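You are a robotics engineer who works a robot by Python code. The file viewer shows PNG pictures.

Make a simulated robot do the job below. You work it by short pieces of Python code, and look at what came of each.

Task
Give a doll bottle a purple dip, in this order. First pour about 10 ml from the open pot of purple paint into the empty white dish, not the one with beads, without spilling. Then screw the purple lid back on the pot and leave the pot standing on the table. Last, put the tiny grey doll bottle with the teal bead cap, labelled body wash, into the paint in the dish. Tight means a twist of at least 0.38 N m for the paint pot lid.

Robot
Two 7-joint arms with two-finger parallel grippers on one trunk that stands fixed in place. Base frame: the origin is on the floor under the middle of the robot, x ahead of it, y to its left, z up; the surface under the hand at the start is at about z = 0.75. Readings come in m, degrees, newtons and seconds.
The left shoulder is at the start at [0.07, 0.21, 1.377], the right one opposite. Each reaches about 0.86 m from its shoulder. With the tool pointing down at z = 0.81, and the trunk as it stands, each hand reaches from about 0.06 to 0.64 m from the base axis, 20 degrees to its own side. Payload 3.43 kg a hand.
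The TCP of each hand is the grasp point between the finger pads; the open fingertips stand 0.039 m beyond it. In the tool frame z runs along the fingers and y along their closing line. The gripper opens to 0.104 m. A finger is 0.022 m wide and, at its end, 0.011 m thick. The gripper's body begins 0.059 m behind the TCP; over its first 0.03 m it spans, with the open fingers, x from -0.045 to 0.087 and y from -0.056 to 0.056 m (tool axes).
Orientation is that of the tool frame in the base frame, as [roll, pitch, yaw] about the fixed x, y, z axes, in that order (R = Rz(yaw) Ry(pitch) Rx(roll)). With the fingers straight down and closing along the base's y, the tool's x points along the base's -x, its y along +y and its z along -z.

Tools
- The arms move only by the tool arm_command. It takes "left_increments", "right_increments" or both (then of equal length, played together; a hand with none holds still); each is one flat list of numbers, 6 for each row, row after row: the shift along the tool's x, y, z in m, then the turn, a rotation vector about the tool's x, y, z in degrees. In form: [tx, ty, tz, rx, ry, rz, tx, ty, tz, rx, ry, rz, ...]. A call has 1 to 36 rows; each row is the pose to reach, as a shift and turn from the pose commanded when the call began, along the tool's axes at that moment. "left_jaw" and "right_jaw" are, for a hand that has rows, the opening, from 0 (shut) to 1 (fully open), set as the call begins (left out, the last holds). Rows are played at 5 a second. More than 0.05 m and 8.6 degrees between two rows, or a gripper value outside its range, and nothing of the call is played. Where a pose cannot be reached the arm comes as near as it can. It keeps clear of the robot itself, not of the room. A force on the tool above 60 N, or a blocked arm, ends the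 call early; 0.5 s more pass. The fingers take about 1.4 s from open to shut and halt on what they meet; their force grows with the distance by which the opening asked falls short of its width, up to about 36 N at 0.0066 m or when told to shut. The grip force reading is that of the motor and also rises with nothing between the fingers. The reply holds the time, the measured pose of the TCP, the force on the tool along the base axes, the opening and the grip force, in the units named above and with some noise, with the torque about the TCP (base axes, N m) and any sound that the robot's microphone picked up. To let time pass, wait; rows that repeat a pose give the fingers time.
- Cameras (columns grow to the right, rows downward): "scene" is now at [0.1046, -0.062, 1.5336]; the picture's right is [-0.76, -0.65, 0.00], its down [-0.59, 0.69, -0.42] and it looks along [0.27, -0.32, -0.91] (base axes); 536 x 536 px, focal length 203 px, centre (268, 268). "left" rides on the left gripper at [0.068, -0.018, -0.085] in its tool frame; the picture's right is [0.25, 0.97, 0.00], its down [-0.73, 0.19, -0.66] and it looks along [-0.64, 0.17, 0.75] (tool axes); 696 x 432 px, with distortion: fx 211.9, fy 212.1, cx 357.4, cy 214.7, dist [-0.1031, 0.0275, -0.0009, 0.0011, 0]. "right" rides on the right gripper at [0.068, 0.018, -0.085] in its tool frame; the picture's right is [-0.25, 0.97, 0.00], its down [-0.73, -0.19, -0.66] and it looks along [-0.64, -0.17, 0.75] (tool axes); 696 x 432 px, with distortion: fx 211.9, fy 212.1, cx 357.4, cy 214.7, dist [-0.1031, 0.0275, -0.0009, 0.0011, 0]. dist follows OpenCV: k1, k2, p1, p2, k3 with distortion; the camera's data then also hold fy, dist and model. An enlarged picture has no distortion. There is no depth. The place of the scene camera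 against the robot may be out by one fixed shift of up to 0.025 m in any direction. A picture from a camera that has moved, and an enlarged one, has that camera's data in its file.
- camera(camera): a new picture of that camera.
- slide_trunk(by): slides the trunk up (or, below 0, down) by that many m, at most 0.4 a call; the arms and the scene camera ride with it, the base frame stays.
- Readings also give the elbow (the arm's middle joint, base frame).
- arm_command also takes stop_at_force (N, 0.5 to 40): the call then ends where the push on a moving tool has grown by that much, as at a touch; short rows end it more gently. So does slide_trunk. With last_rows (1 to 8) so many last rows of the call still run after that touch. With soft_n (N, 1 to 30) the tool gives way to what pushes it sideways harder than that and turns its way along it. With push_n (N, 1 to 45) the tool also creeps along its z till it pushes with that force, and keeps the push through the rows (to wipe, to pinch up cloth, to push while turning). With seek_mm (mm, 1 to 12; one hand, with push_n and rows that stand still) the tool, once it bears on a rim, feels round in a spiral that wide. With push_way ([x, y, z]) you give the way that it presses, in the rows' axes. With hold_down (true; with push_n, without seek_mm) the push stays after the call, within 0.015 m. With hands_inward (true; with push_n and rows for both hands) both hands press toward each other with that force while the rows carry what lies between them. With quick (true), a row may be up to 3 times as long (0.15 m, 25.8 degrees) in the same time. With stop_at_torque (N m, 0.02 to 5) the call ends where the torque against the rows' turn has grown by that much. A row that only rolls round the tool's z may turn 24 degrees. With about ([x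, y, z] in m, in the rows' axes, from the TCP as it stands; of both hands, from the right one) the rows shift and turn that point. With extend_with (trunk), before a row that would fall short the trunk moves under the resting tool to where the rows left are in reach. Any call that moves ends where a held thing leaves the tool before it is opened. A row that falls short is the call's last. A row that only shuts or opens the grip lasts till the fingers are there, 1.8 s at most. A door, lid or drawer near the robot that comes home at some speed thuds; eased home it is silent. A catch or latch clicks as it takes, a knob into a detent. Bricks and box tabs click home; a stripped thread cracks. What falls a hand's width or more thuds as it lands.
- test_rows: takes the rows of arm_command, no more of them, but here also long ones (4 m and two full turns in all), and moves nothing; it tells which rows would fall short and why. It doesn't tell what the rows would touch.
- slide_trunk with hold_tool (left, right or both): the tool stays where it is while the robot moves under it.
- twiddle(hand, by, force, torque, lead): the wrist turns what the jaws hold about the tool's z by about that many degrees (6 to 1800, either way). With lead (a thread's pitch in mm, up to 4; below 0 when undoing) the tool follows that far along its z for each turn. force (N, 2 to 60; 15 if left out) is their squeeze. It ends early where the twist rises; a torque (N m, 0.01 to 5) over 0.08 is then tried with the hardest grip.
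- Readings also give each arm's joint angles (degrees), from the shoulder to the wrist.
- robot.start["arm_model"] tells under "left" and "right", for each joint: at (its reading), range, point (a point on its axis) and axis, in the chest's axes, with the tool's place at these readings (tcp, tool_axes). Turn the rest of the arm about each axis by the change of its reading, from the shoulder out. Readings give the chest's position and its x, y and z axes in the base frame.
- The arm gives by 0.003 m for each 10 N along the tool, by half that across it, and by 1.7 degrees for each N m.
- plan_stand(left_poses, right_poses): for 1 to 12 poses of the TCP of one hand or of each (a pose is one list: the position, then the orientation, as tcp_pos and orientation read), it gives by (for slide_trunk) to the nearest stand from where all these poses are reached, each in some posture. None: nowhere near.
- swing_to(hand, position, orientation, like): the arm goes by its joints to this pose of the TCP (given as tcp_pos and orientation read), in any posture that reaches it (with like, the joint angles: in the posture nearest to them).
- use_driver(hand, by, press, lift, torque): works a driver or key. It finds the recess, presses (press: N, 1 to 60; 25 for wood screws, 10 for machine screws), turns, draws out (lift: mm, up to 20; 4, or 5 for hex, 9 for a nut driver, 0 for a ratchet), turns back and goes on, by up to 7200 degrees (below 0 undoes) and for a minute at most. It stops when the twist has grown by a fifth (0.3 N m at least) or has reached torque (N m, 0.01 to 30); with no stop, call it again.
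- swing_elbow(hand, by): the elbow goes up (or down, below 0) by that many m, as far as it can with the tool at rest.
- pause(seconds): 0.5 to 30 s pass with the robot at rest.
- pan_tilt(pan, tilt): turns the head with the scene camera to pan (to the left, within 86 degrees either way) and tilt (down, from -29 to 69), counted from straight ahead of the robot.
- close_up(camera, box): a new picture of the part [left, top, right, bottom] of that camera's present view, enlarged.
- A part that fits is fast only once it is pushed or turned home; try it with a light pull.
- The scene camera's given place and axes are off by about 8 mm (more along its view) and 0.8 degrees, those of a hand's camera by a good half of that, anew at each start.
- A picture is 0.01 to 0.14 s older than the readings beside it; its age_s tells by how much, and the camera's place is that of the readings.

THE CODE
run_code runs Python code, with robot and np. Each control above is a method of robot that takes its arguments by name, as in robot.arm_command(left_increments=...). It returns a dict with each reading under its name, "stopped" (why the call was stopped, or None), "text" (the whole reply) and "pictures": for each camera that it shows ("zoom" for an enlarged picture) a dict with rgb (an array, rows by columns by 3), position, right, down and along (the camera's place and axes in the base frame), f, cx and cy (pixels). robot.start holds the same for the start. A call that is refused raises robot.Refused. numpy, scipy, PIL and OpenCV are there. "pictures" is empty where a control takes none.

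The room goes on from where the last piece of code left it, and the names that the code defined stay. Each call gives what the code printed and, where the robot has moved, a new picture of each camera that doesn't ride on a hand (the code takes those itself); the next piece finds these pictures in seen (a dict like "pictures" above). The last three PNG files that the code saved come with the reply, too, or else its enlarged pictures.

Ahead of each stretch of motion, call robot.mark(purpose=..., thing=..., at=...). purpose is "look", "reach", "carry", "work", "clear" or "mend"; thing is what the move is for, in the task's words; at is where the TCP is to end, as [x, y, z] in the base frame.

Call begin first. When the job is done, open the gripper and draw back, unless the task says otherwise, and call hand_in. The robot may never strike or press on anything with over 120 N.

Request:
begin()

```text
The code runs in /workdir/runs/start0.
clock: 0.0
left_tcp_pos: [0.5048, -0.0984, 1.1992]
left_orientation: [-179.8, -0.1, -180.0]
left_contact_force: [-0.5, 0.3, -0.3]
left_ft_torque: [0.01, -0.02, 0.0]
left_gripper_width: 0.1038
left_grip_force: 0.0
left_joint angles: [126.8, -15.9, -131.5, 81.0, -41.3, 42.0, -167.6]
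left_elbow: [0.3527, 0.0896, 1.5611]
right_tcp_pos: [0.4013, -0.4683, 1.05]
right_orientation: [179.9, 0.0, -180.0]
right_contact_force: [0.1, 0.1, 0.6]
right_ft_torque: [0.02, 0.01, -0.01]
right_gripper_width: 0.1043
right_grip_force: 0.1
right_joint angles: [-50.2, 118.9, 15.7, 106.4, -48.8, 7.3, 125.9]
right_elbow: [0.2244, -0.5149, 1.4695]
trunk travel left (down, up): [-0.872, 0.068]
chest position: [0.0054, -0.0045, 1.3776]
chest axes: [[1.0, 0.0, -0.0037], [0.0, 1.0, 0.0027], [0.0037, -0.0027, 1.0]]
head pan, tilt: [-49.8, 64.9]
at 0 s; pictures: scene
```

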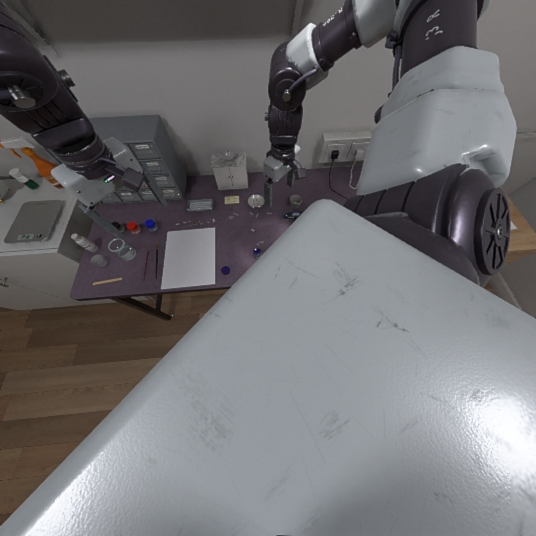

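```python
from PIL import Image
import cv2, json
print(robot.start.keys())
print(robot.start['arm_model'])
def save(p,n): Image.fromarray(p['rgb']).save(n)
S0=robot.start['pictures']['scene']
print({k:v for k,v in S0.items() if k!='rgb'})
r=robot.close_up(camera='scene',box=[200,170,320,290]); Z0=r['pictures']['zoom']; save(Z0,'z0.png');print({k:v for k,v in Z0.items() if k!='rgb'})
L0=robot.camera(camera='left')['pictures']['left'];save(L0,'l0.png')
R0=robot.camera(camera='right')['pictures']['right'];save(R0,'r0.png');print({k:v for k,v in R0.items() if k!='rgb'})
```

```text
dict_keys(['stopped', 'text', 'clock', 'left_tcp_pos', 'left_orientation', 'left_contact_force', 'left_ft_torque', 'left_gripper_width', 'left_grip_force', 'left_joint angles', 'left_elbow', 'right_tcp_pos', 'right_orientation', 'right_contact_force', 'right_ft_torque', 'right_gripper_width', 'right_grip_force', 'right_joint angles', 'right_elbow', 'trunk travel left (down, up)', 'chest position', 'chest axes', 'head pan, tilt', 'pictures', 'arm_model'])
{'left': {'at': [126.77, -15.94, -131.54, 80.96, -41.34, 41.99, -167.63], 'range': [[-66.0, 170.0], [-23.0, 147.0], [-147.0, 147.0], [2.0, 144.0], [-84.0, 84.0], [-115.0, 115.0], [-172.0, 172.0]], 'point': [[0.0649, 0.1425, 0.0001], [0.0649, 0.2132, -0.0001], [0.1467, 0.1841, 0.0616], [0.3447, 0.0943, 0.1859], [0.4452, -0.079, 0.0831], [0.4951, -0.0901, 0.0271], [0.4955, -0.0903, -0.0279]], 'axis': [[0.0, -1.0, 0.0027], [-0.6016, 0.0021, 0.7988], [-0.768, 0.2732, -0.5792], [0.5959, 0.6363, -0.49], [-0.7216, 0.1564, -0.6744], [0.2145, 0.9767, -0.003], [-0.0065, 0.0045, 1.0]], 'slides': [False, False, False, False, False, False, False], 'tcp': [0.4964, -0.091, -0.1723], 'tool_axes': [[-1.0, 0.0004, -0.0065], [0.0004, 1.0, -0.0045], [0.0065, -0.0045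, -1.0]]}, 'right': {'at': [-50.18, 118.85, 15.68, 106.4, -48.82, 7.31, 125.87], 'range': [[-66.0, 170.0], [-23.0, 147.0], [-147.0, 147.0], [2.0, 144.0], [-84.0, 84.0], [-115.0, 115.0], [-172.0, 172.0]], 'point': [[0.0649, -0.1351, 0.0009], [0.0649, -0.2058, 0.001], [0.1042, -0.2991, 0.0344], [0.2203, -0.5127, 0.0944], [0.386, -0.4543, -0.0465], [0.3922, -0.4624, -0.1216], [0.3926, -0.4627, -0.1766]], 'axis': [[0.0, -1.0, 0.0027], [-0.6432, 0.0021, 0.7657], [0.3695, -0.875, 0.3127], [0.4718, 0.4666, 0.7481], [0.5804, -0.8031, 0.1348], [0.8102, 0.5862, 0.0035], [0.0073, -0.0041, -1.0]], 'slides': [False, False, False, False, False, False, False], 'tcp': [0.3937, -0.4633, -0.3211], 'tool_axes': [[-1.0, -0.0002, -0.0073], [-0.0002, 1.0, -0.0041], [0.0073, -0.0041, -1.0]]}}
{'position': array([ 0.1046, -0.062 ,  1.5336]), 'right': array([-0.7634, -0.646 ,  0.0011]), 'down': array([-0.5867,  0.6926, -0.4196]), 'along': array([ 0.2703, -0.321 , -0.9077]), 'f': 202.9, 'cx': 268.0, 'cy': 268.0, 'age_s': 0.031}
{'position': array([ 0.1046, -0.062 ,  1.5336]), 'right': array([-0.7634, -0.646 ,  0.0011]), 'down': array([-0.5867,  0.6926, -0.4196]), 'along': array([ 0.2703, -0.321 , -0.9077]), 'f': 906.4, 'cx': 303.7, 'cy': 437.7, 'age_s': 0.031}
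{'position': array([ 0.334 , -0.4506,  1.1368]), 'right': array([2.534e-01, 9.673e-01, 9.000e-04]), 'down': array([ 0.7288, -0.1915,  0.6575]), 'along': array([ 0.6362, -0.1659, -0.7534]), 'f': 211.9, 'cx': 357.4, 'cy': 214.7, 'fy': 212.1, 'dist': array([-0.1031,  0.0275, -0.0009,  0.0011,  0.    ]), 'model': 'radial', 'age_s': 0.024}
at 0 s; pictures: z0.png, l0.png, r0.png
```

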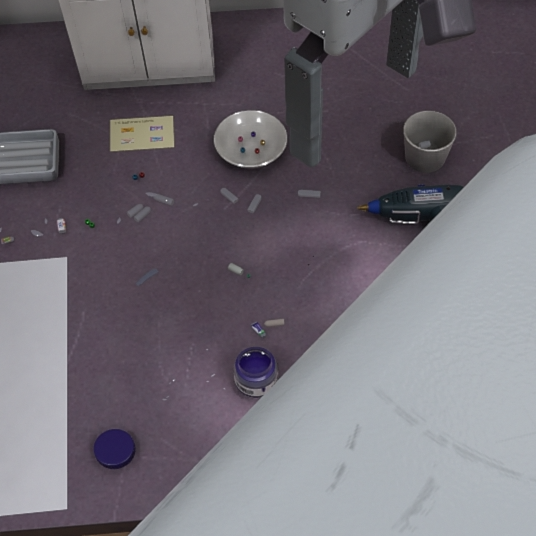

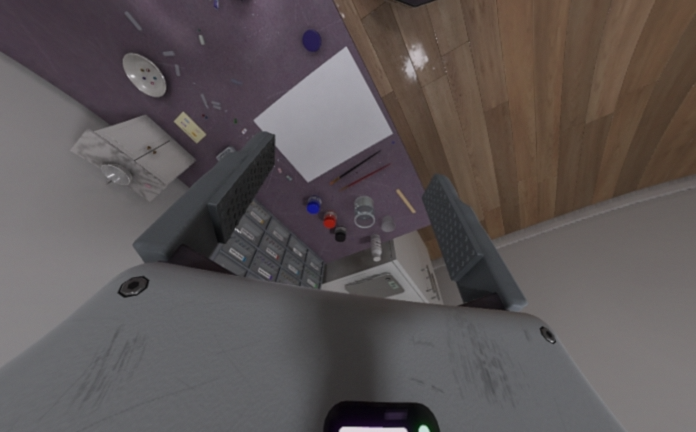

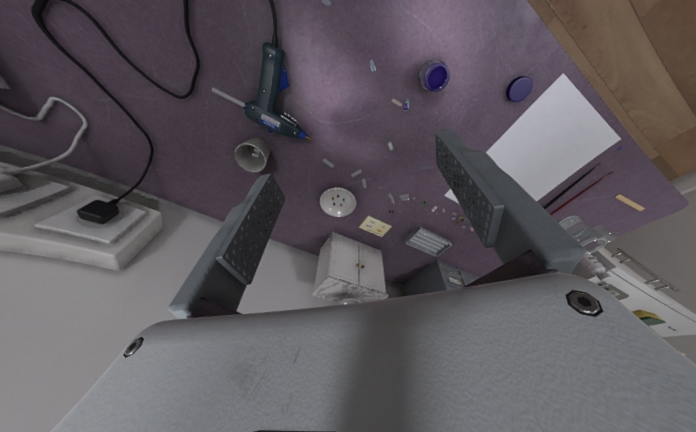

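```python
def zoom(cam,box,n):
    p=robot.close_up(camera=cam,box=box)['pictures']['zoom']; save(p,n); return p
Z1=zoom('scene',[60,140,220,300],'a.png')
Z2=zoom('scene',[195,135,285,225],'b.png')
Z3=zoom('left',[50,30,270,230],'c.png')
```

```text
at 0 s; pictures: a.png, b.png, c.png
```

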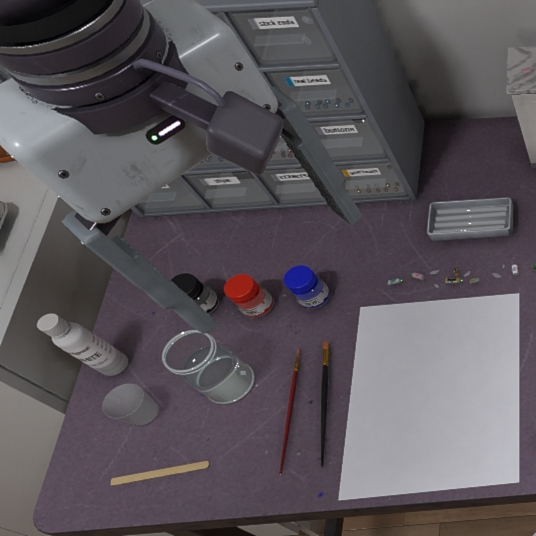

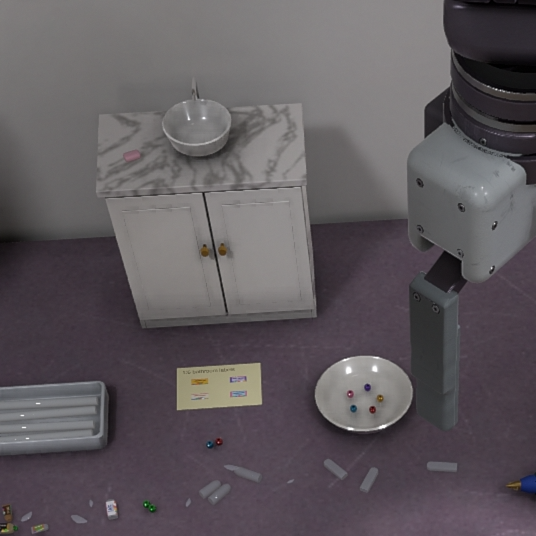

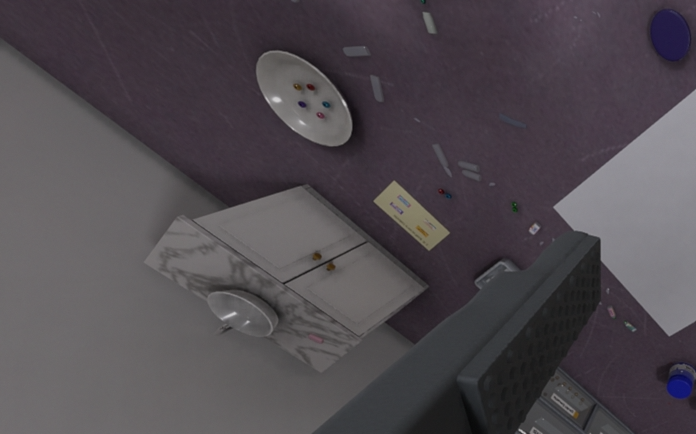

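```python
def ray(p,u,v):
    if 'dist' in p and p['dist'] is not None and np.any(np.array(p['dist'])!=0):
        K=np.array([[p['f'],0,p['cx']],[0,p.get('fy',p['f']),p['cy']],[0,0,1.]])
        x,y=cv2.undistortPointsIter(np.array([[[u,v]]],float),K,np.array(p['dist'],float),None,None,(3,100,1e-9))[0,0]
    else:
        x=(u-p['cx'])/p['f'];y=(v-p['cy'])/p.get('fy',p['f'])
    d=x*np.array(p['right'])+y*np.array(p['down'])+np.array(p['along'])
    return np.array(p['position']),d/np.linalg.norm(d)
def onz(p,u,v,z):
    o,d=ray(p,u,v);return o+d*(z-o[2])/d[2]
def tri(*obs):
    A=np.zeros((3,3));b=np.zeros(3);rs=[]
    for p,u,v in obs:
        o,d=ray(p,u,v);M=np.eye(3)-np.outer(d,d);A+=M;b+=M@o;rs.append((o,M))
    X=np.linalg.solve(A,b);return X,[float(np.linalg.norm(M@(X-o))) for o,M in rs]
def proj(p,X):
    X=np.atleast_2d(X)-np.array(p['position'])
    x=X@np.array(p['right']);y=X@np.array(p['down']);z=X@np.array(p['along']);x=x/z;y=y/z
    if 'dist' in p and p['dist'] is not None:
        k1,k2,p1,p2,k3=p['dist'];r2=x*x+y*y;s=1+k1*r2+k2*r2*r2+k3*r2**3
        x,y=x*s+2*p1*x*y+p2*(r2+2*x*x),y*s+p1*(r2+2*y*y)+2*p2*x*y
    return np.c_[x*p['f']+p['cx'],y*p.get('fy',p['f'])+p['cy']]
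np.set_printoptions(precision=4,suppress=True)
print('lid',tri((Z0,114,446),(R0,520,88),(L0,312,40)))
print('pot',tri((Z0,256,361),(R0,436,75)))
print('beaddish',tri((Z0,251,143),(R0,338,201),(L0,146,76)))
print('paper',tri((Z0,67,257),(R0,445,196),(L0,254,121)))
print('paper',tri((Z0,67,509),(R0,562,73),(L0,347,47)))
for uv in [(228,288),(320,200),(72,298),(185,177),(520,225)]: print(uv,onz(S0,*uv,0.75))
for uv in [(0,0),(350,0),(530,0)]: print(uv,onz(R0,*uv,0.75))
Z4=zoom('right',[320,0,470,130],'a.png')
Z5=zoom('right',[310,120,480,250],'b.png')
Z6=zoom('scene',[235,215,285,265],'c.png')
```

```text
lid (array([ 0.4571, -0.2078,  0.7648]), [0.007188445781968255, 0.004413916762183421, 0.0061649630145701574])
pot (array([ 0.4021, -0.3531,  0.8012]), [0.0047223900696489575, 0.0047223900696489645])
beaddish (array([ 0.6059, -0.5666,  0.7588]), [0.006622980488717406, 0.0026218739798262647, 0.004367311307540499])
paper (array([ 0.6539, -0.3291,  0.7552]), [0.00709354820738696, 0.0011760071741516993, 0.006549890512817748])
paper (array([ 0.4518, -0.1379,  0.7539]), [0.0059773124859052494, 0.0032020598055776924, 0.005940554541783586])
(228, 288) [ 0.4042 -0.1655  0.75  ]
(320, 200) [ 0.3818 -0.7964  0.75  ]
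(72, 298) [0.848  0.2653 0.75  ]
(185, 177) [ 1.0251 -0.4618  0.75  ]
(520, 225) [-0.426  -1.2796  0.75  ]
(0, 0) [ 0.1917 -0.888   0.75  ]
(350, 0) [ 0.2876 -0.4488  0.75  ]
(530, 0) [ 0.3475 -0.2128  0.75  ]
at 0 s; pictures: a.png, b.png, c.png
```

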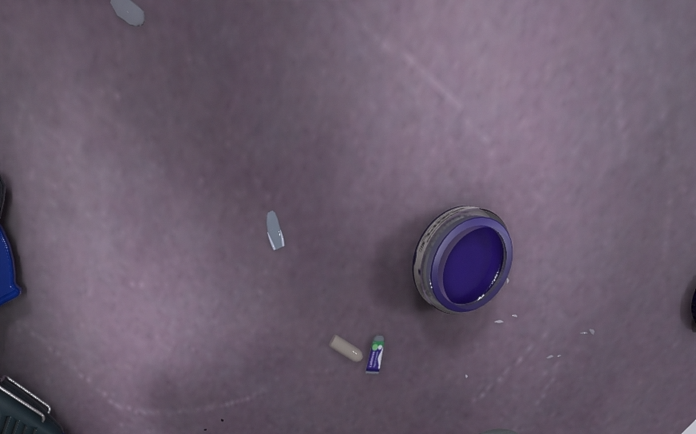

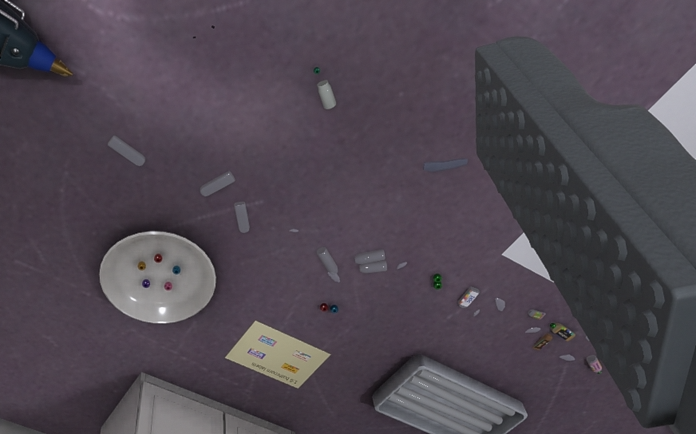

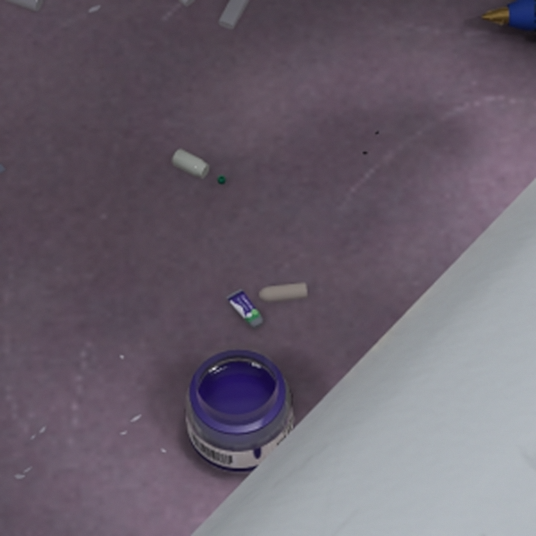

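```python
robot.mark(purpose='look',thing='empty white dish',at=[0.4013,-0.4683,1.05])
r=robot.pan_tilt(pan=-8,tilt=69); print(r['text'])
```

```text
clock: 1.5
left_tcp_pos: [0.5051, -0.0984, 1.1994]
left_orientation: [-179.9, -0.1, -180.0]
left_contact_force: [0.1, 0.1, 0.7]
left_ft_torque: [0.03, 0.02, -0.03]
left_gripper_width: 0.1038
left_grip_force: 0.0
left_joint angles: [126.8, -16.0, -131.6, 80.8, -41.4, 42.2, -167.7]
left_elbow: [0.3495, 0.0893, 1.5612]
right_tcp_pos: [0.4014, -0.4679, 1.0498]
right_orientation: [179.9, -0.1, -180.0]
right_contact_force: [-0.2, -0.1, -0.7]
right_ft_torque: [0.0, -0.04, -0.03]
right_gripper_width: 0.1043
right_grip_force: 0.0
right_joint angles: [-50.3, 118.9, 15.7, 106.4, -48.8, 7.4, 125.9]
right_elbow: [0.2273, -0.5147, 1.4689]
trunk travel left (down, up): [-0.872, 0.068]
chest position: [0.0054, -0.0045, 1.3776]
chest axes: [[1.0, 0.0, -0.0037], [0.0, 1.0, 0.0027], [0.0037, -0.0027, 1.0]]
head pan, tilt: [-8.0, 68.8]
at 1 s; pictures: scene
```

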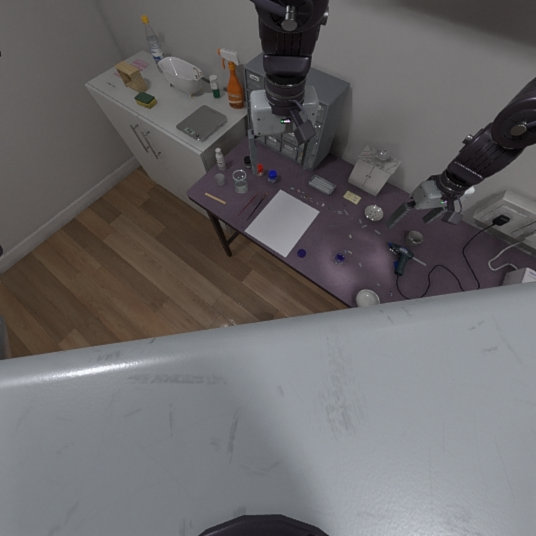

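```python
S1=seen['scene'];print({k:v for k,v in S1.items() if k!='rgb'})
Z7=zoom('scene',[340,265,400,325],'a.png')
Z8=zoom('scene',[290,215,390,315],'b.png')
Z9=zoom('right',[372,128,408,164],'c.png')
print(onz(S1,368,299,0.77))
```

```text
{'position': array([ 0.1237, -0.0136,  1.5287]), 'right': array([-0.1387, -0.9903, -0.0021]), 'down': array([-0.9246,  0.1302, -0.3579]), 'along': array([ 0.3547, -0.0476, -0.9338]), 'f': 202.9, 'cx': 268.0, 'cy': 268.0, 'age_s': 0.056}
[ 0.2349 -0.4091  0.77  ]
at 1 s; pictures: a.png, b.png, c.png
```

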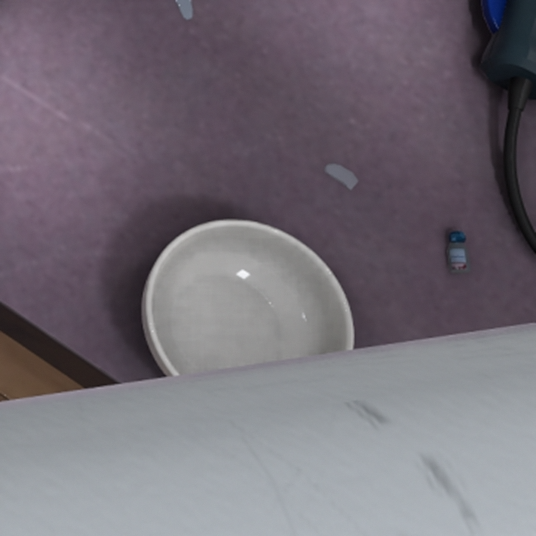

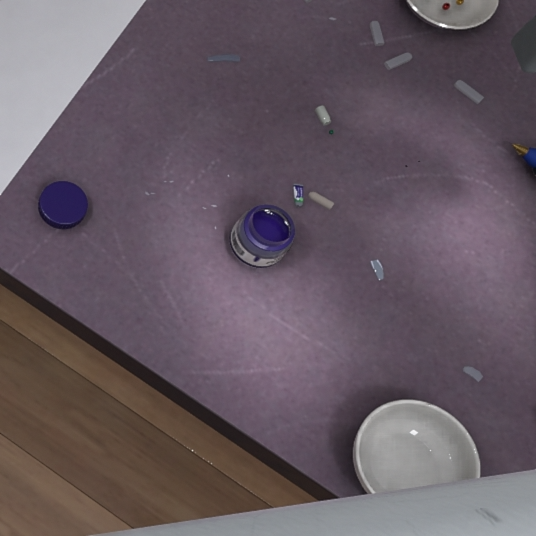

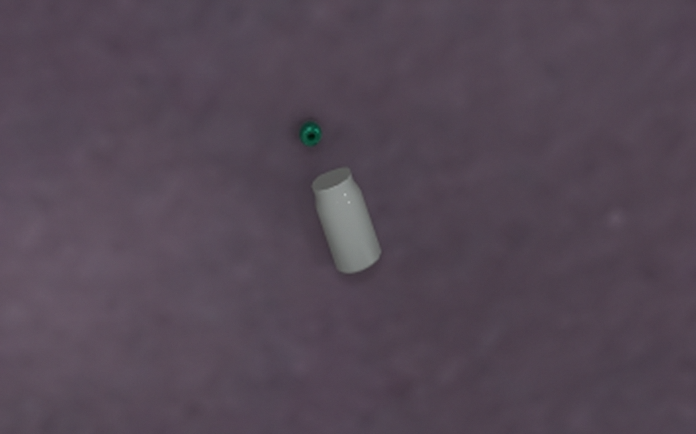

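```python
Z10=zoom('scene',[383,285,399,301],'a.png')
Z11=zoom('right',[405,48,465,104],'b.png')
Z12=zoom('scene',[329,248,349,268],'c.png')
print(onz(Z7,457,252,0.755))
```

```text
[ 0.2467 -0.5131  0.755 ]
at 1 s; pictures: a.png, b.png, c.png
```

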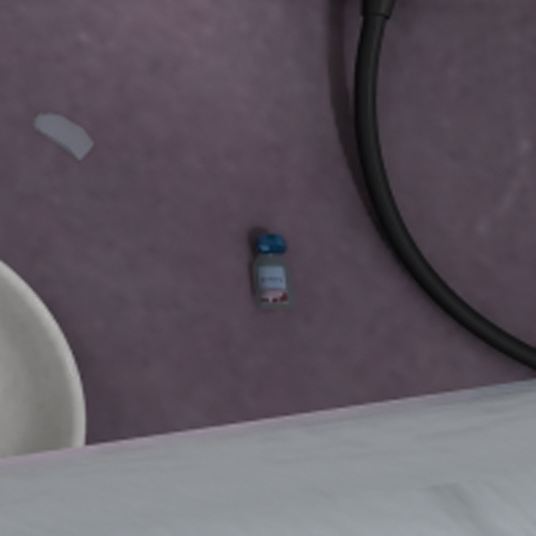

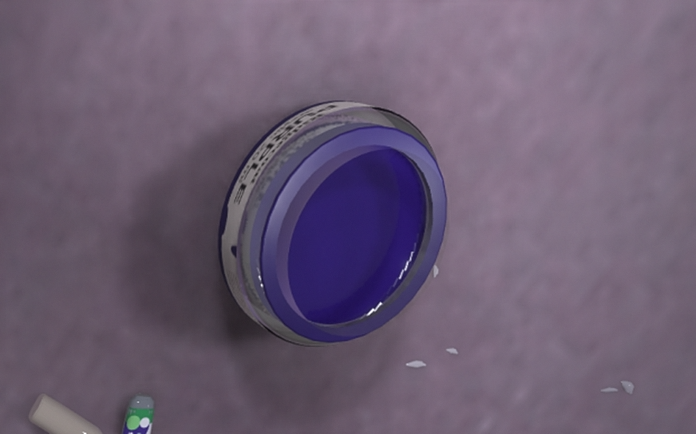

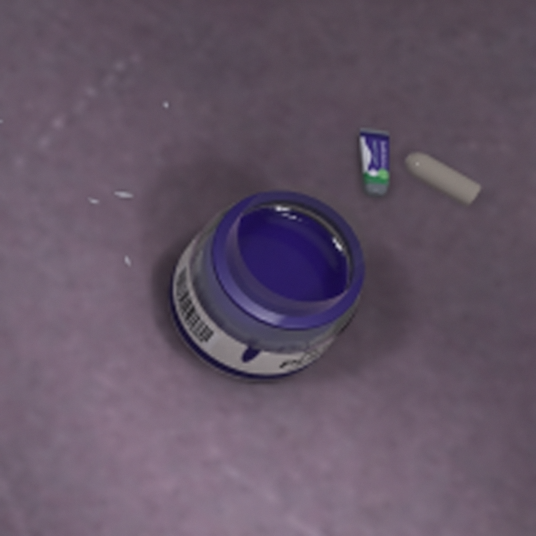

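```python
Z13=zoom('scene',[235,65,345,175],'a.png')
Z14=zoom('scene',[380,140,490,250],'b.png')
Z15=zoom('right',[495,62,547,114],'c.png')
print(Z10['f'],Z12['f'],Z11['f'],Z15['f'])
```

```text
3246.7 3246.7 1403.4 1513.5
at 1 s; pictures: a.png, b.png, c.png
```

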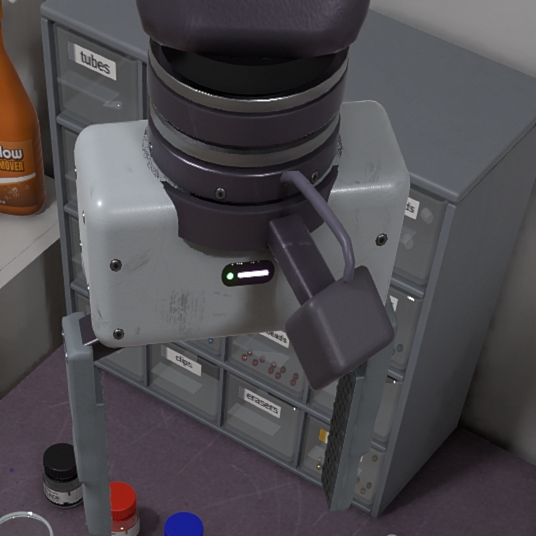

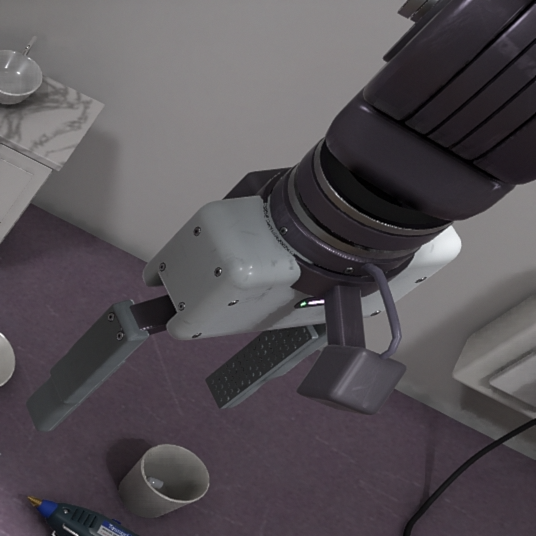

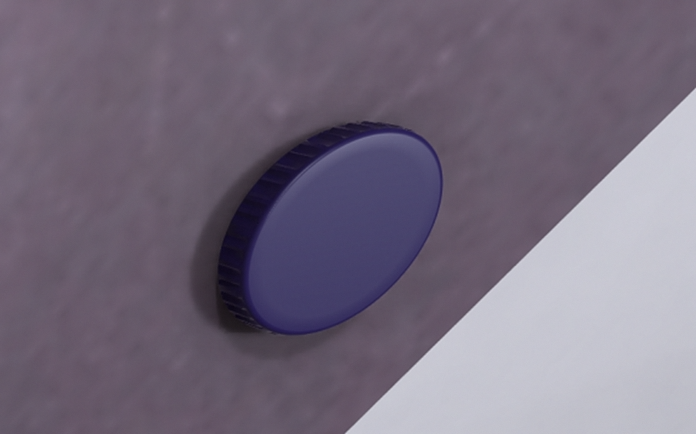

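```python
from scipy.spatial.transform import Rotation as Rot, Slerp
from scipy.optimize import least_squares
def Rof(o): return Rot.from_euler('xyz',o,degrees=True).as_matrix()
def Eof(R): return [float(x) for x in Rot.from_matrix(R).as_euler('xyz',degrees=True)]
def Rht(h,t):
    h=np.radians(h);t=np.radians(t)
    z=np.array([np.cos(h)*np.cos(t),np.sin(h)*np.cos(t),-np.sin(t)]);x=np.array([np.cos(h)*np.sin(t),np.sin(h)*np.sin(t),np.cos(t)])
    return np.c_[x,np.cross(z,x),z]
def circ(p,pts,z):
    P=np.array([onz(p,u,v,z)[:2] for u,v in pts])
    f=least_squares(lambda q:np.linalg.norm(P-q[:2],axis=1)-q[2],[*P.mean(0),0.02]);return f.x,np.abs(f.fun).max()
print('pot outer rim R',circ(Z11,[(365,125),(430,160),(445,210),(420,285),(370,332),(320,341),(275,310),(262,260),(285,180),(325,138)],0.795))
print('pot inner rim R',circ(Z11,[(370,145),(420,170),(431,215),(405,285),(330,324),(285,300),(276,255),(300,185)],0.795))
print('pot outer rim S',circ(Z12,[(280,191),(340,212),(364,265),(345,312),(295,329),(240,310),(212,255),(232,207)],0.795))
print('lid R',circ(Z15,[(385,128),(430,145),(443,185),(420,250),(360,312),(290,336),(252,315),(244,280),(270,205),(325,148)],0.762))
print('lid S',circ(Z8,[(63,181),(88,203),(66,224),(40,202),(46,187),(82,218)],0.762))
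print('dish S',circ(Z7,[(230,219),(295,238),(340,285),(354,335),(168,372),(146,320),(152,270),(185,232)],0.78))
st=r
for h in [90,70,50,0,-25]:
    R=Rht(h,24);P=np.array([0.402,-0.353,0.767]);Q=np.array([0.39,-0.31,0.767])
    rp=[list(P-0.04*R[:,2])+Eof(R),list(Q-0.04*R[:,2])+Eof(R),list(np.array([0.232,-0.41,0.82])-0.06*R[:,2])+Eof(R),[0.232,-0.42,0.86]+Eof(Rht(h,100))]
    lp=[[0.457,-0.208,0.805]+Eof(Rht(120,90)),[0.39,-0.31,0.84]+Eof(Rht(90,90))]
    print(h,robot.plan_stand(right_poses=[[float(x) for x in p] for p in rp])['text'],'|',robot.plan_stand(left_poses=lp,right_poses=[[float(x) for x in p] for p in rp])['text'])
```

```text
pot outer rim R (array([ 0.4025, -0.3522,  0.0182]), np.float64(0.0005795879053195757))
pot inner rim R (array([ 0.4026, -0.352 ,  0.0153]), np.float64(0.0002652036474311229))
pot outer rim S (array([ 0.4068, -0.3396,  0.0188]), np.float64(0.0005471705570016319))
lid R (array([ 0.4568, -0.2067,  0.0187]), np.float64(0.0004525975757545264))
lid S (array([ 0.4626, -0.202 ,  0.0186]), np.float64(0.00016517286327810687))
dish S (array([ 0.227 , -0.4014,  0.043 ]), np.float64(0.0002590534319939705))
90 by: -0.5 | by: None
70 by: -0.2 | by: None
50 by: -0.2 | by: None
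0 by: -0.1 | by: None
-25 by: 0.0 | by: None
at 1 s; pictures: scene
```

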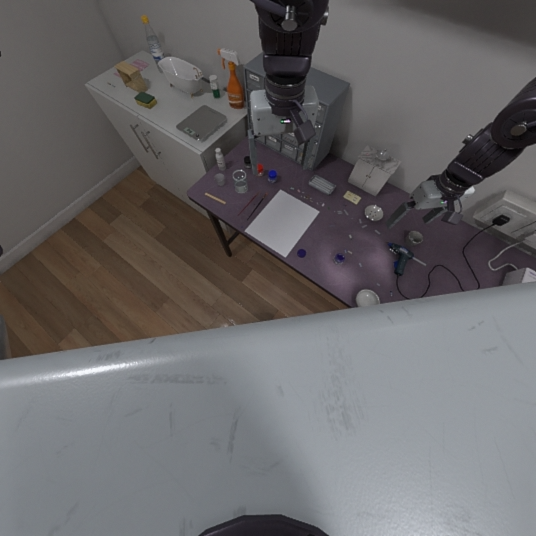

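```python
AM=robot.start['arm_model']
def fk(h,q,full=False):
    m=AM[h];R=np.eye(3);t=np.zeros(3);pts=[]
    for i in range(7):
        a=np.array(m['axis'][i]);a=a/np.linalg.norm(a);p=np.array(m['point'][i])
        pts.append(R@p+t)
        th=np.radians(q[i]-m['at'][i]);K=np.array([[0,-a[2],a[1]],[a[2],0,-a[0]],[-a[1],a[0],0]])
        Ri=np.eye(3)+np.sin(th)*K+(1-np.cos(th))*K@K
        t=R@(p-Ri@p)+t;R=R@Ri
    T=R@np.array(m['tcp'])+t;RT=R@np.array(m['tool_axes']).T
    return (T,RT,pts) if full else (T,RT)
CA=np.array(robot.start['chest axes']).T
def ik(h,P,R,cz,n=8,q0=None,seed=0):
    rg=np.array(AM[h]['range']);Pc=CA.T@(np.array(P)-np.array([0.0054,-0.0045,cz]));Rc=CA.T@R
    mid=rg.mean(1);hw=(rg[:,1]-rg[:,0])/2
    def res(q):
        T,RT=fk(h,q);return np.r_[(T-Pc)*100,Rot.from_matrix(RT@Rc.T).as_rotvec()*30,0.1*((q-mid)/hw)**3]
    rs=np.random.RandomState(seed);best=None
    for i in range(n):
        s=np.clip(q0,rg[:,0]+1,rg[:,1]-1) if (i==0 and q0 is not None) else mid+hw*rs.uniform(-.8,.8,7)
        f=least_squares(res,s,bounds=(rg[:,0],rg[:,1]),max_nfev=60)
        if best is None or f.cost<best.cost: best=f
    return best.x.round(0),round(float(np.linalg.norm(best.fun[:3])*10),1),round(float(np.degrees(np.linalg.norm(best.fun[3:6])/30)),1)
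def pose(P,R): return [float(x) for x in P]+Eof(R)
for P in [[0.457,-0.208,0.81],[0.41,-0.23,0.84],[0.38,-0.26,0.84],[0.35,-0.28,0.84],[0.39,-0.31,0.84]]:
    print('left down',P,[robot.plan_stand(left_poses=[pose(P,Rht(h,90))])['text'] for h in (0,90,180)])
for P in [[0.402,-0.353,0.767],[0.41,-0.31,0.767],[0.42,-0.26,0.767],[0.23,-0.41,0.82]]:
    print('left side',P,[(h,robot.plan_stand(left_poses=[pose(np.array(P)-0.04*Rht(h,22)[:,2],Rht(h,22))])['text']) for h in (-50,-70,-90,-110,-130)])
```

```text
left down [0.457, -0.208, 0.81] ['by: None', 'by: None', 'by: None']
left down [0.41, -0.23, 0.84] ['by: None', 'by: None', 'by: None']
left down [0.38, -0.26, 0.84] ['by: None', 'by: None', 'by: None']
left down [0.35, -0.28, 0.84] ['by: None', 'by: None', 'by: None']
left down [0.39, -0.31, 0.84] ['by: None', 'by: None', 'by: None']
left side [0.402, -0.353, 0.767] [(-50, 'by: -0.3'), (-70, 'by: -0.3'), (-90, 'by: -0.3'), (-110, 'by: -0.5'), (-130, 'by: -0.5')]
left side [0.41, -0.31, 0.767] [(-50, 'by: -0.2'), (-70, 'by: -0.2'), (-90, 'by: -0.3'), (-110, 'by: -0.5'), (-130, 'by: -0.5')]
left side [0.42, -0.26, 0.767] [(-50, 'by: -0.2'), (-70, 'by: -0.2'), (-90, 'by: -0.3'), (-110, 'by: -0.4'), (-130, 'by: -0.5')]
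left side [0.23, -0.41, 0.82] [(-50, 'by: None'), (-70, 'by: -0.7'), (-90, 'by: -0.2'), (-110, 'by: -0.3'), (-130, 'by: -0.4')]
at 1 s; pictures: scene
```

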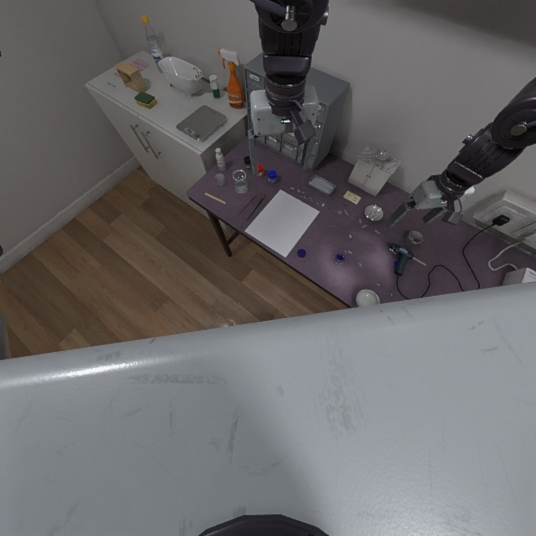

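```python
POT=np.array([0.4025,-0.352,0.768]);DISH=np.array([0.224,-0.412,0.78])
for cz in (1.3776,1.25):
  for h in (-50,-25,0,20):
    R=Rht(h,35)
    print(cz,h,'grasp',ik('right',POT-0.04*R[:,2],R,cz,n=4))
    print('      over',ik('right',DISH+[0,0,0.04]-0.07*R[:,2],R,cz,n=4))
    R=Rht(h,110)
    print('      pour',ik('right',DISH+[0,0,0.04]-0.04*R[:,2],R,cz,n=4))
```

```text
1.3776 -50 grasp (array([  39.,   33., -107.,   85.,  -40.,  -91.,    4.]), 0.0, 0.0)
      over (array([  37.,   45., -134.,  115.,  -17., -115.,    8.]), 0.1, 0.0)
      pour (array([ 35.,  74., -82.,  95., -53.,   1., -26.]), 0.0, 0.0)
1.3776 -25 grasp (array([  -5.,   37.,  -61.,   87.,   57.,  -36., -130.]), 0.0, 0.0)
      over (array([ -47.,   42.,  -38.,  109.,   63.,  -15., -139.]), 0.0, 0.0)
      pour (array([ 47.,  70., -95.,  96., -60.,  -3., -43.]), 0.0, 0.0)
1.3776 0 grasp (array([ -13.,   46.,  -49.,   87.,   32.,  -13., -130.]), 0.0, 0.0)
      over (array([ -39.,   62.,  -61.,   99.,   64.,   -2., -126.]), 0.0, 0.0)
      pour (array([  -9.,    7.,   30.,  103.,    0., -115.,  149.]), 5.1, 0.8)
1.3776 20 grasp (array([  11.,   57.,  -89.,   78.,   39.,    0., -116.]), 0.0, 0.0)
      over (array([ -30.,   69.,  -72.,   89.,   60.,   13., -121.]), 0.0, 0.0)
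      pour (array([ -15.,   18.,    9.,  106.,   27., -114.,  126.]), 0.0, 0.0)
1.25 -50 grasp (array([  30.,   49.,  -83.,  115.,  -29., -107.,  -27.]), 0.0, 0.0)
      over (array([-49.,   8., -17., 143.,  71., -29., 172.]), 0.0, 0.0)
      pour (array([ 46.,  88., -76., 115., -68.,   5., -16.]), 0.0, 0.0)
1.25 -25 grasp (array([  60.,   45., -128.,  118.,  -63., -100.,   19.]), 0.0, 0.0)
      over (array([ -64.,   47.,  -29.,  138.,   69.,  -19., -156.]), 0.0, 0.0)
      pour (array([-58., 117.,   4., 118., -41.,   8., -26.]), 0.0, 0.0)
1.25 0 grasp (array([  -5.,   66.,  -67.,  116.,   46.,  -31., -129.]), 0.0, 0.0)
      over (array([  97.,  147., -147.,  128.,   -6.,    0., -135.]), 25.5, 4.4)
      pour (array([-64., 124.,   8., 122., -43.,   2., -42.]), 0.0, 0.0)
1.25 20 grasp (array([   1.,   75.,  -70.,  109.,   30.,   -9., -123.]), 0.0, 0.0)
      over (array([ -23.,   89.,  -93.,  114.,   74.,   10., -127.]), 0.0, 0.0)
      pour (array([-66., 137.,   0., 126., -33.,  -5., -52.]), 0.9, 0.1)
at 1 s; pictures: none, as the robot has not moved
```

```python
CMD={h:(np.array(robot.start[h+'_tcp_pos']),Rof([180,0,180])) for h in ('left','right')}
def meas(h,r=None):
    r=r or st; return np.array(r[h+'_tcp_pos']),Rof(r[h+'_orientation'])
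def torows(h,poses):
    P0,R0_=CMD[h];out=[]
    for P,R in poses:
        out+=list(R0_.T@(np.array(P)-P0))+list(np.degrees(Rot.from_matrix(R0_.T@R).as_rotvec()))
    return [float(x) for x in out]
def path(h,wps,v=0.03,w=7.0,ease=True,n=None,smooth=True):
    W=[CMD[h]]+[(np.array(P,float),R) for P,R in wps]
    d=[max(np.linalg.norm(b[0]-a[0])/v,np.degrees(Rot.from_matrix(a[1].T@b[1]).magnitude())/w,1e-3) for a,b in zip(W,W[1:])]
    s=np.r_[0,np.cumsum(d)]
    if n is None: n=int(np.ceil(s[-1]+(2 if ease else 0)))
    wt=np.ones(n)
    if ease and n>=4: wt[0]=wt[-1]=1/3;wt[1]=wt[-2]=2/3
    t=np.clip(np.cumsum(wt)/wt.sum()*s[-1],0,s[-1])
    sl=Slerp(s,Rot.from_matrix([x[1] for x in W]));PP=np.array([x[0] for x in W])
    return [(np.array([np.interp(x,s,PP[:,k]) for k in range(3)]),sl(x).as_matrix()) for x in t]
def brief(r,hs=('right',)):
    print('t',r['clock'],'stopped:',r['stopped'])
    for h in hs: print(h,r[h+'_tcp_pos'],r[h+'_orientation'],'F',r[h+'_contact_force'],'T',r[h+'_ft_torque'],'w',r[h+'_gripper_width'],'g',r[h+'_grip_force'],'q',r[h+'_joint angles'],'elbow',r[h+'_elbow'])
    print('chest',r['chest position'],[l for l in r['text'].split('\n') if not l.startswith(('left_','right_','clock','trunk','chest','head'))])
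def play(h,poses,jaw=None,quiet=False,**kw):
    global st
    for i in range(0,len(poses),36):
        ps=poses[i:i+36];a={h+'_increments':torows(h,ps)}
        if jaw is not None and i==0: a[h+'_jaw']=float(jaw)
        st=robot.arm_command(**a,**kw)
        if st['stopped']: CMD[h]=meas(h);break
        CMD[h]=ps[-1]
    if not quiet: brief(st,(h,))
    return st
def test(h,wps): print(robot.test_rows(**{h+'_increments':torows(h,wps)})['text'])
for hg,hp in ((-10,-10),(-10,-30),(10,10)):
    R=Rht(hg,35);G=POT-0.04*R[:,2]
    wps=[([0.37,-0.42,1.02],Rht(260,82)),([0.33,-0.37,0.97],Rht(hg-10,70)),(G-0.07*R[:,2]+[0,0,0.02],R),(G,R),(G+[0,0,0.06],R)]
    for t in (35,50,70,90,110,120):
        R=Rht(hp,t);wps.append((DISH+[0,0,0.04]-0.05*R[:,2],R))
    print(hg,hp);test('right',wps)
```

```text
-10 -10
right hand would fall short: row 2, 3, 4, 5, 6, 7, 8, 9, 10, 11 (row 2: joint 1 at its end (1 is at the shoulder); short by 0.021 m and 19.0 degrees; another posture of the arm reaches the last pose; with extend_with the robot looks for a place from which the rows are in reach)
-10 -30
right hand would fall short: row 2, 3, 4, 5, 6, 7, 8, 9, 10, 11 (row 2: joint 1 at its end (1 is at the shoulder); short by 0.021 m and 19.0 degrees; another posture of the arm reaches the last pose; with extend_with the robot looks for a place from which the rows are in reach)
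10 10
right hand would fall short: row 2, 3, 4, 5, 6, 7, 8, 9, 10, 11 (row 2: joint 1, 7 at its end (1 is at the shoulder); short by 0.041 m and 130.0 degrees; another posture of the arm reaches the last pose; with extend_with the robot looks for a place from which the rows are in reach)
at 1 s; pictures: scene
```

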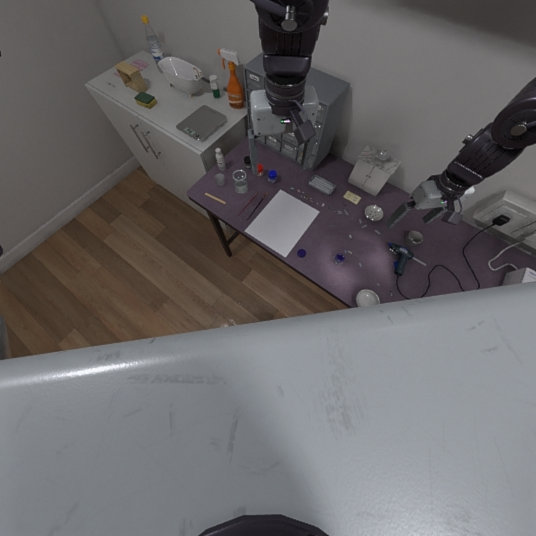

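```python
A1=np.array([0.32,-0.35,0.935]);RA1=Rht(0,65)
q=ik('right',A1,RA1,1.3776,n=1,q0=np.array([10,65,-80,100,0,0,-100.]));print(q)
assert q[1]<1
robot.mark(purpose='reach',thing='open pot of purple paint',at=[float(x) for x in A1])
st=robot.swing_to(hand='right',position=[float(x) for x in A1],orientation=Eof(RA1),like=[float(x) for x in q[0]]);brief(st)
CMD['right']=(A1,RA1)
def shot(cam,box=None,n=None):
    r=robot.camera(camera=cam) if box is None else robot.close_up(camera=cam,box=[float(x) for x in box])
    p=r['pictures'][cam if box is None else 'zoom'];p['cam']=cam;p['st']={k:v for k,v in st.items() if k!='pictures'}
    if n: save(p,n)
    return p
R1=shot('right',None,'r.png')
```

```text
(array([  8.,  78., -56., 129., -25., -48., -78.]), 0.0, 0.0)
t 6.5 stopped: None
right [0.3192, -0.3507, 0.9354] [180.0, -24.9, -0.2] F [-0.1, -0.6, 0.0] T [0.0, 0.0, -0.01] w 0.1043 g 0.1 q [6.1, 78.1, -54.2, 129.9, -25.1, -49.1, -77.6] elbow [0.098, -0.5522, 1.2807]
chest [0.0041, -0.0033, 1.3769] []
at 7 s; pictures: scene, r.png
```

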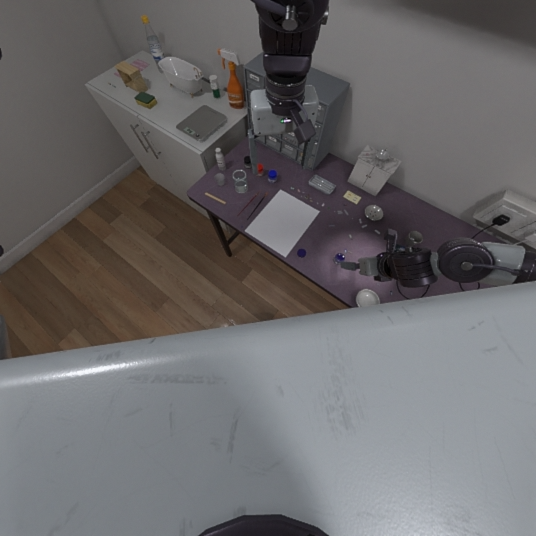

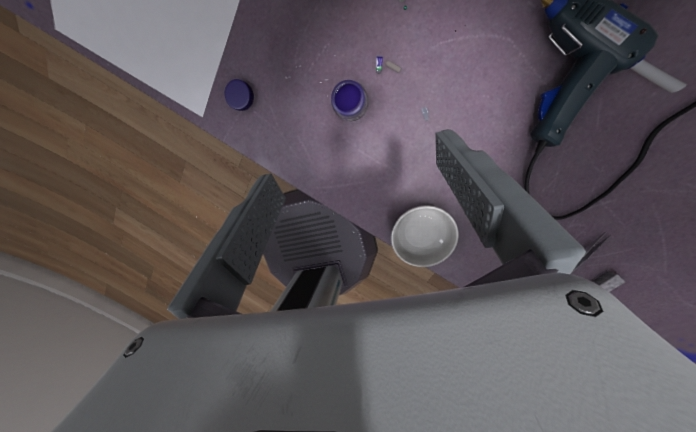

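```python
R1p=shot('right',[320,50,410,130],'a.png')
R1d=shot('right',[385,198,465,274],'b.png')
R1l=shot('right',[195,65,275,125],'c.png')
for hg,hp in ((0,0),(0,-20),(10,20)):
    R=Rht(hg,35);G=POT-0.04*R[:,2]
    wps=[(G-0.07*R[:,2]+[0,0,0.02],R),(G,R),(G+[0,0,0.06],R)]
    for t in (35,50,70,90,110,120):
        R=Rht(hp,t);wps.append((DISH+[0,0,0.04]-0.06*R[:,2],R))
    print(hg,hp);test('right',wps)
```

```text
0 0
every row is in reach
0 -20
every row is in reach
10 20
every row is in reach
at 7 s; pictures: scene, a.png, b.png, c.png
```

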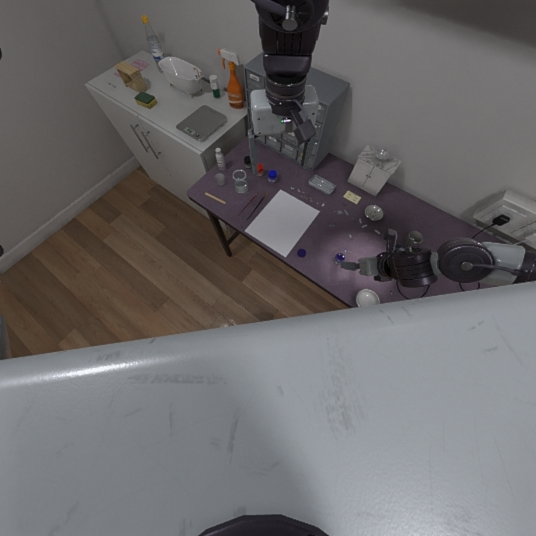

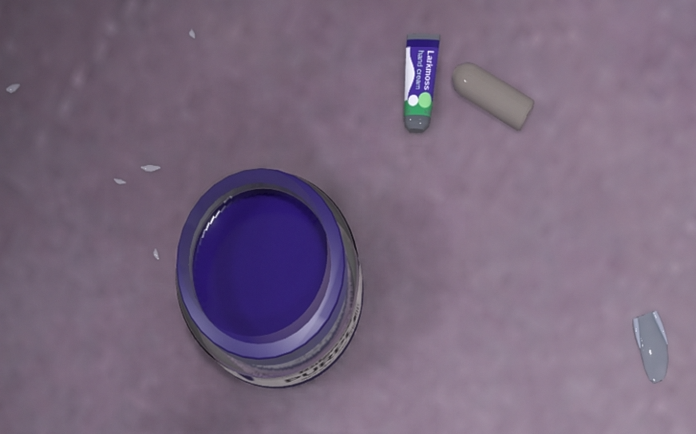

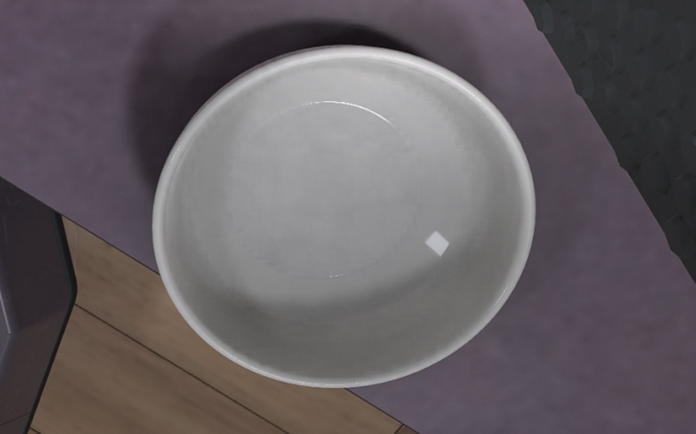

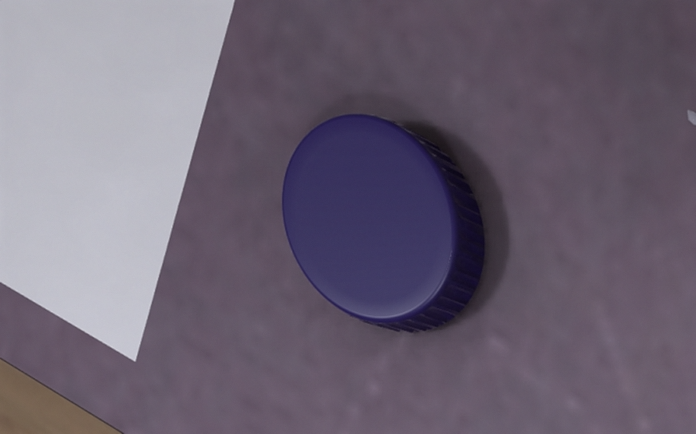

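```python
RG=Rht(0,35)
A2=POT-0.11*RG[:,2]+[0,0,0.005]
robot.mark(purpose='reach',thing='open pot of purple paint',at=[float(x) for x in A2])
play('right',path('right',[(A2,RG)],v=0.025,w=6),jaw=0.6)
R2=shot('right',None,'r.png')
u,v=proj(R2,[0.4025,-0.352,0.775])[0];print(u,v)
R2p=shot('right',[u-70,max(0,v-50),u+90,max(0,v-50)+100],'a.png')
```

```text
t 8.5 stopped: None
right [0.3114, -0.3515, 0.8363] [179.7, -55.1, 0.5] F [0.6, -0.2, 0.5] T [-0.01, -0.02, 0.02] w 0.0625 g 0.1 q [-17.9, 55.7, -59.7, 101.4, 47.5, -17.4, -131.9] elbow [0.018, -0.4853, 1.1629]
chest [0.0036, -0.003, 1.3767] ["right joints allow a turn about the tool's z of: [350.0, -40.0]"]
356.73701825102074 130.30915047502654
at 9 s; pictures: scene, r.png, a.png
```

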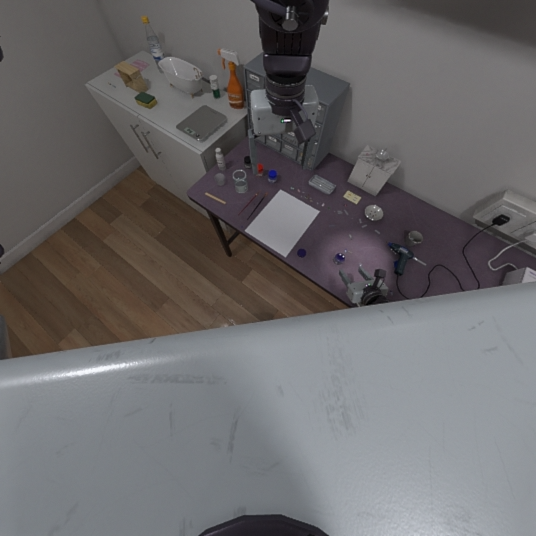

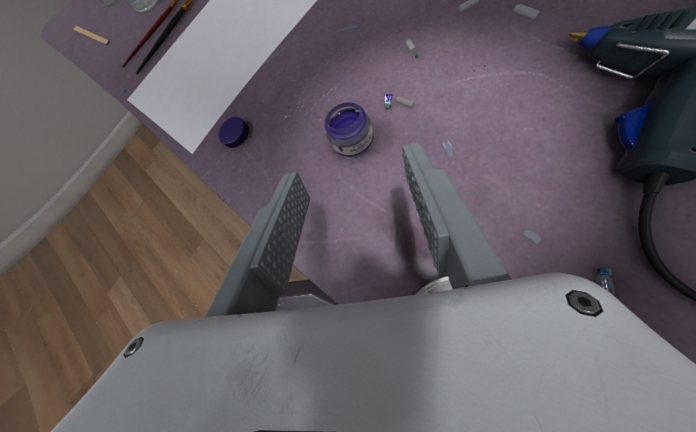

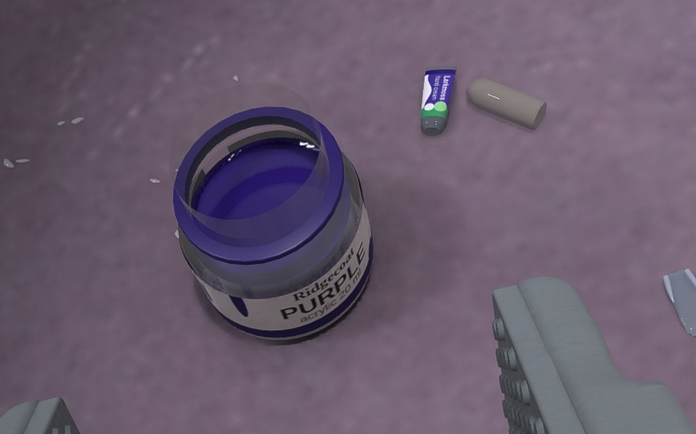

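```python
R2q=shot('right',[300,93,400,160],None)
def big(p,n,s=2,crop=None,gain=None,draw=None):
    im=p['rgb'].astype(np.float32)
    if gain: im=(im-gain[0])*255/(gain[1]-gain[0])
    im=cv2.resize(np.clip(im,0,255).astype(np.uint8),None,fx=s,fy=s,interpolation=cv2.INTER_CUBIC)
    for X,c in (draw or []):
        for uv in proj(p,X): cv2.circle(im,(int(round(uv[0]*s)),int(round(uv[1]*s))),1,c,-1)
    if crop: im=im[crop[1]*s:crop[3]*s,crop[0]*s:crop[2]*s]
    Image.fromarray(im).save(n)
big(R2q,'a.png',2,(150,0,550,434),(20,170))
R2f=shot('right',[240,130,470,300],'b.png')
R2b=shot('right',[570,255,640,305],'c.png')
print({k:v for k,v in R2q.items() if k not in('rgb','st')},R2q['rgb'].shape)
```

```text
{'position': array([ 0.2801, -0.3695,  0.941 ]), 'right': array([-0.1439, -0.9683, -0.2043]), 'down': array([-0.9573,  0.1884, -0.219 ]), 'along': array([ 0.2505,  0.1641, -0.9541]), 'f': 1287.8, 'cx': 396.0, 'cy': 768.4, 'age_s': 0.04, 'cam': 'right'} (434, 696, 3)
at 9 s; pictures: a.png, b.png, c.png
```

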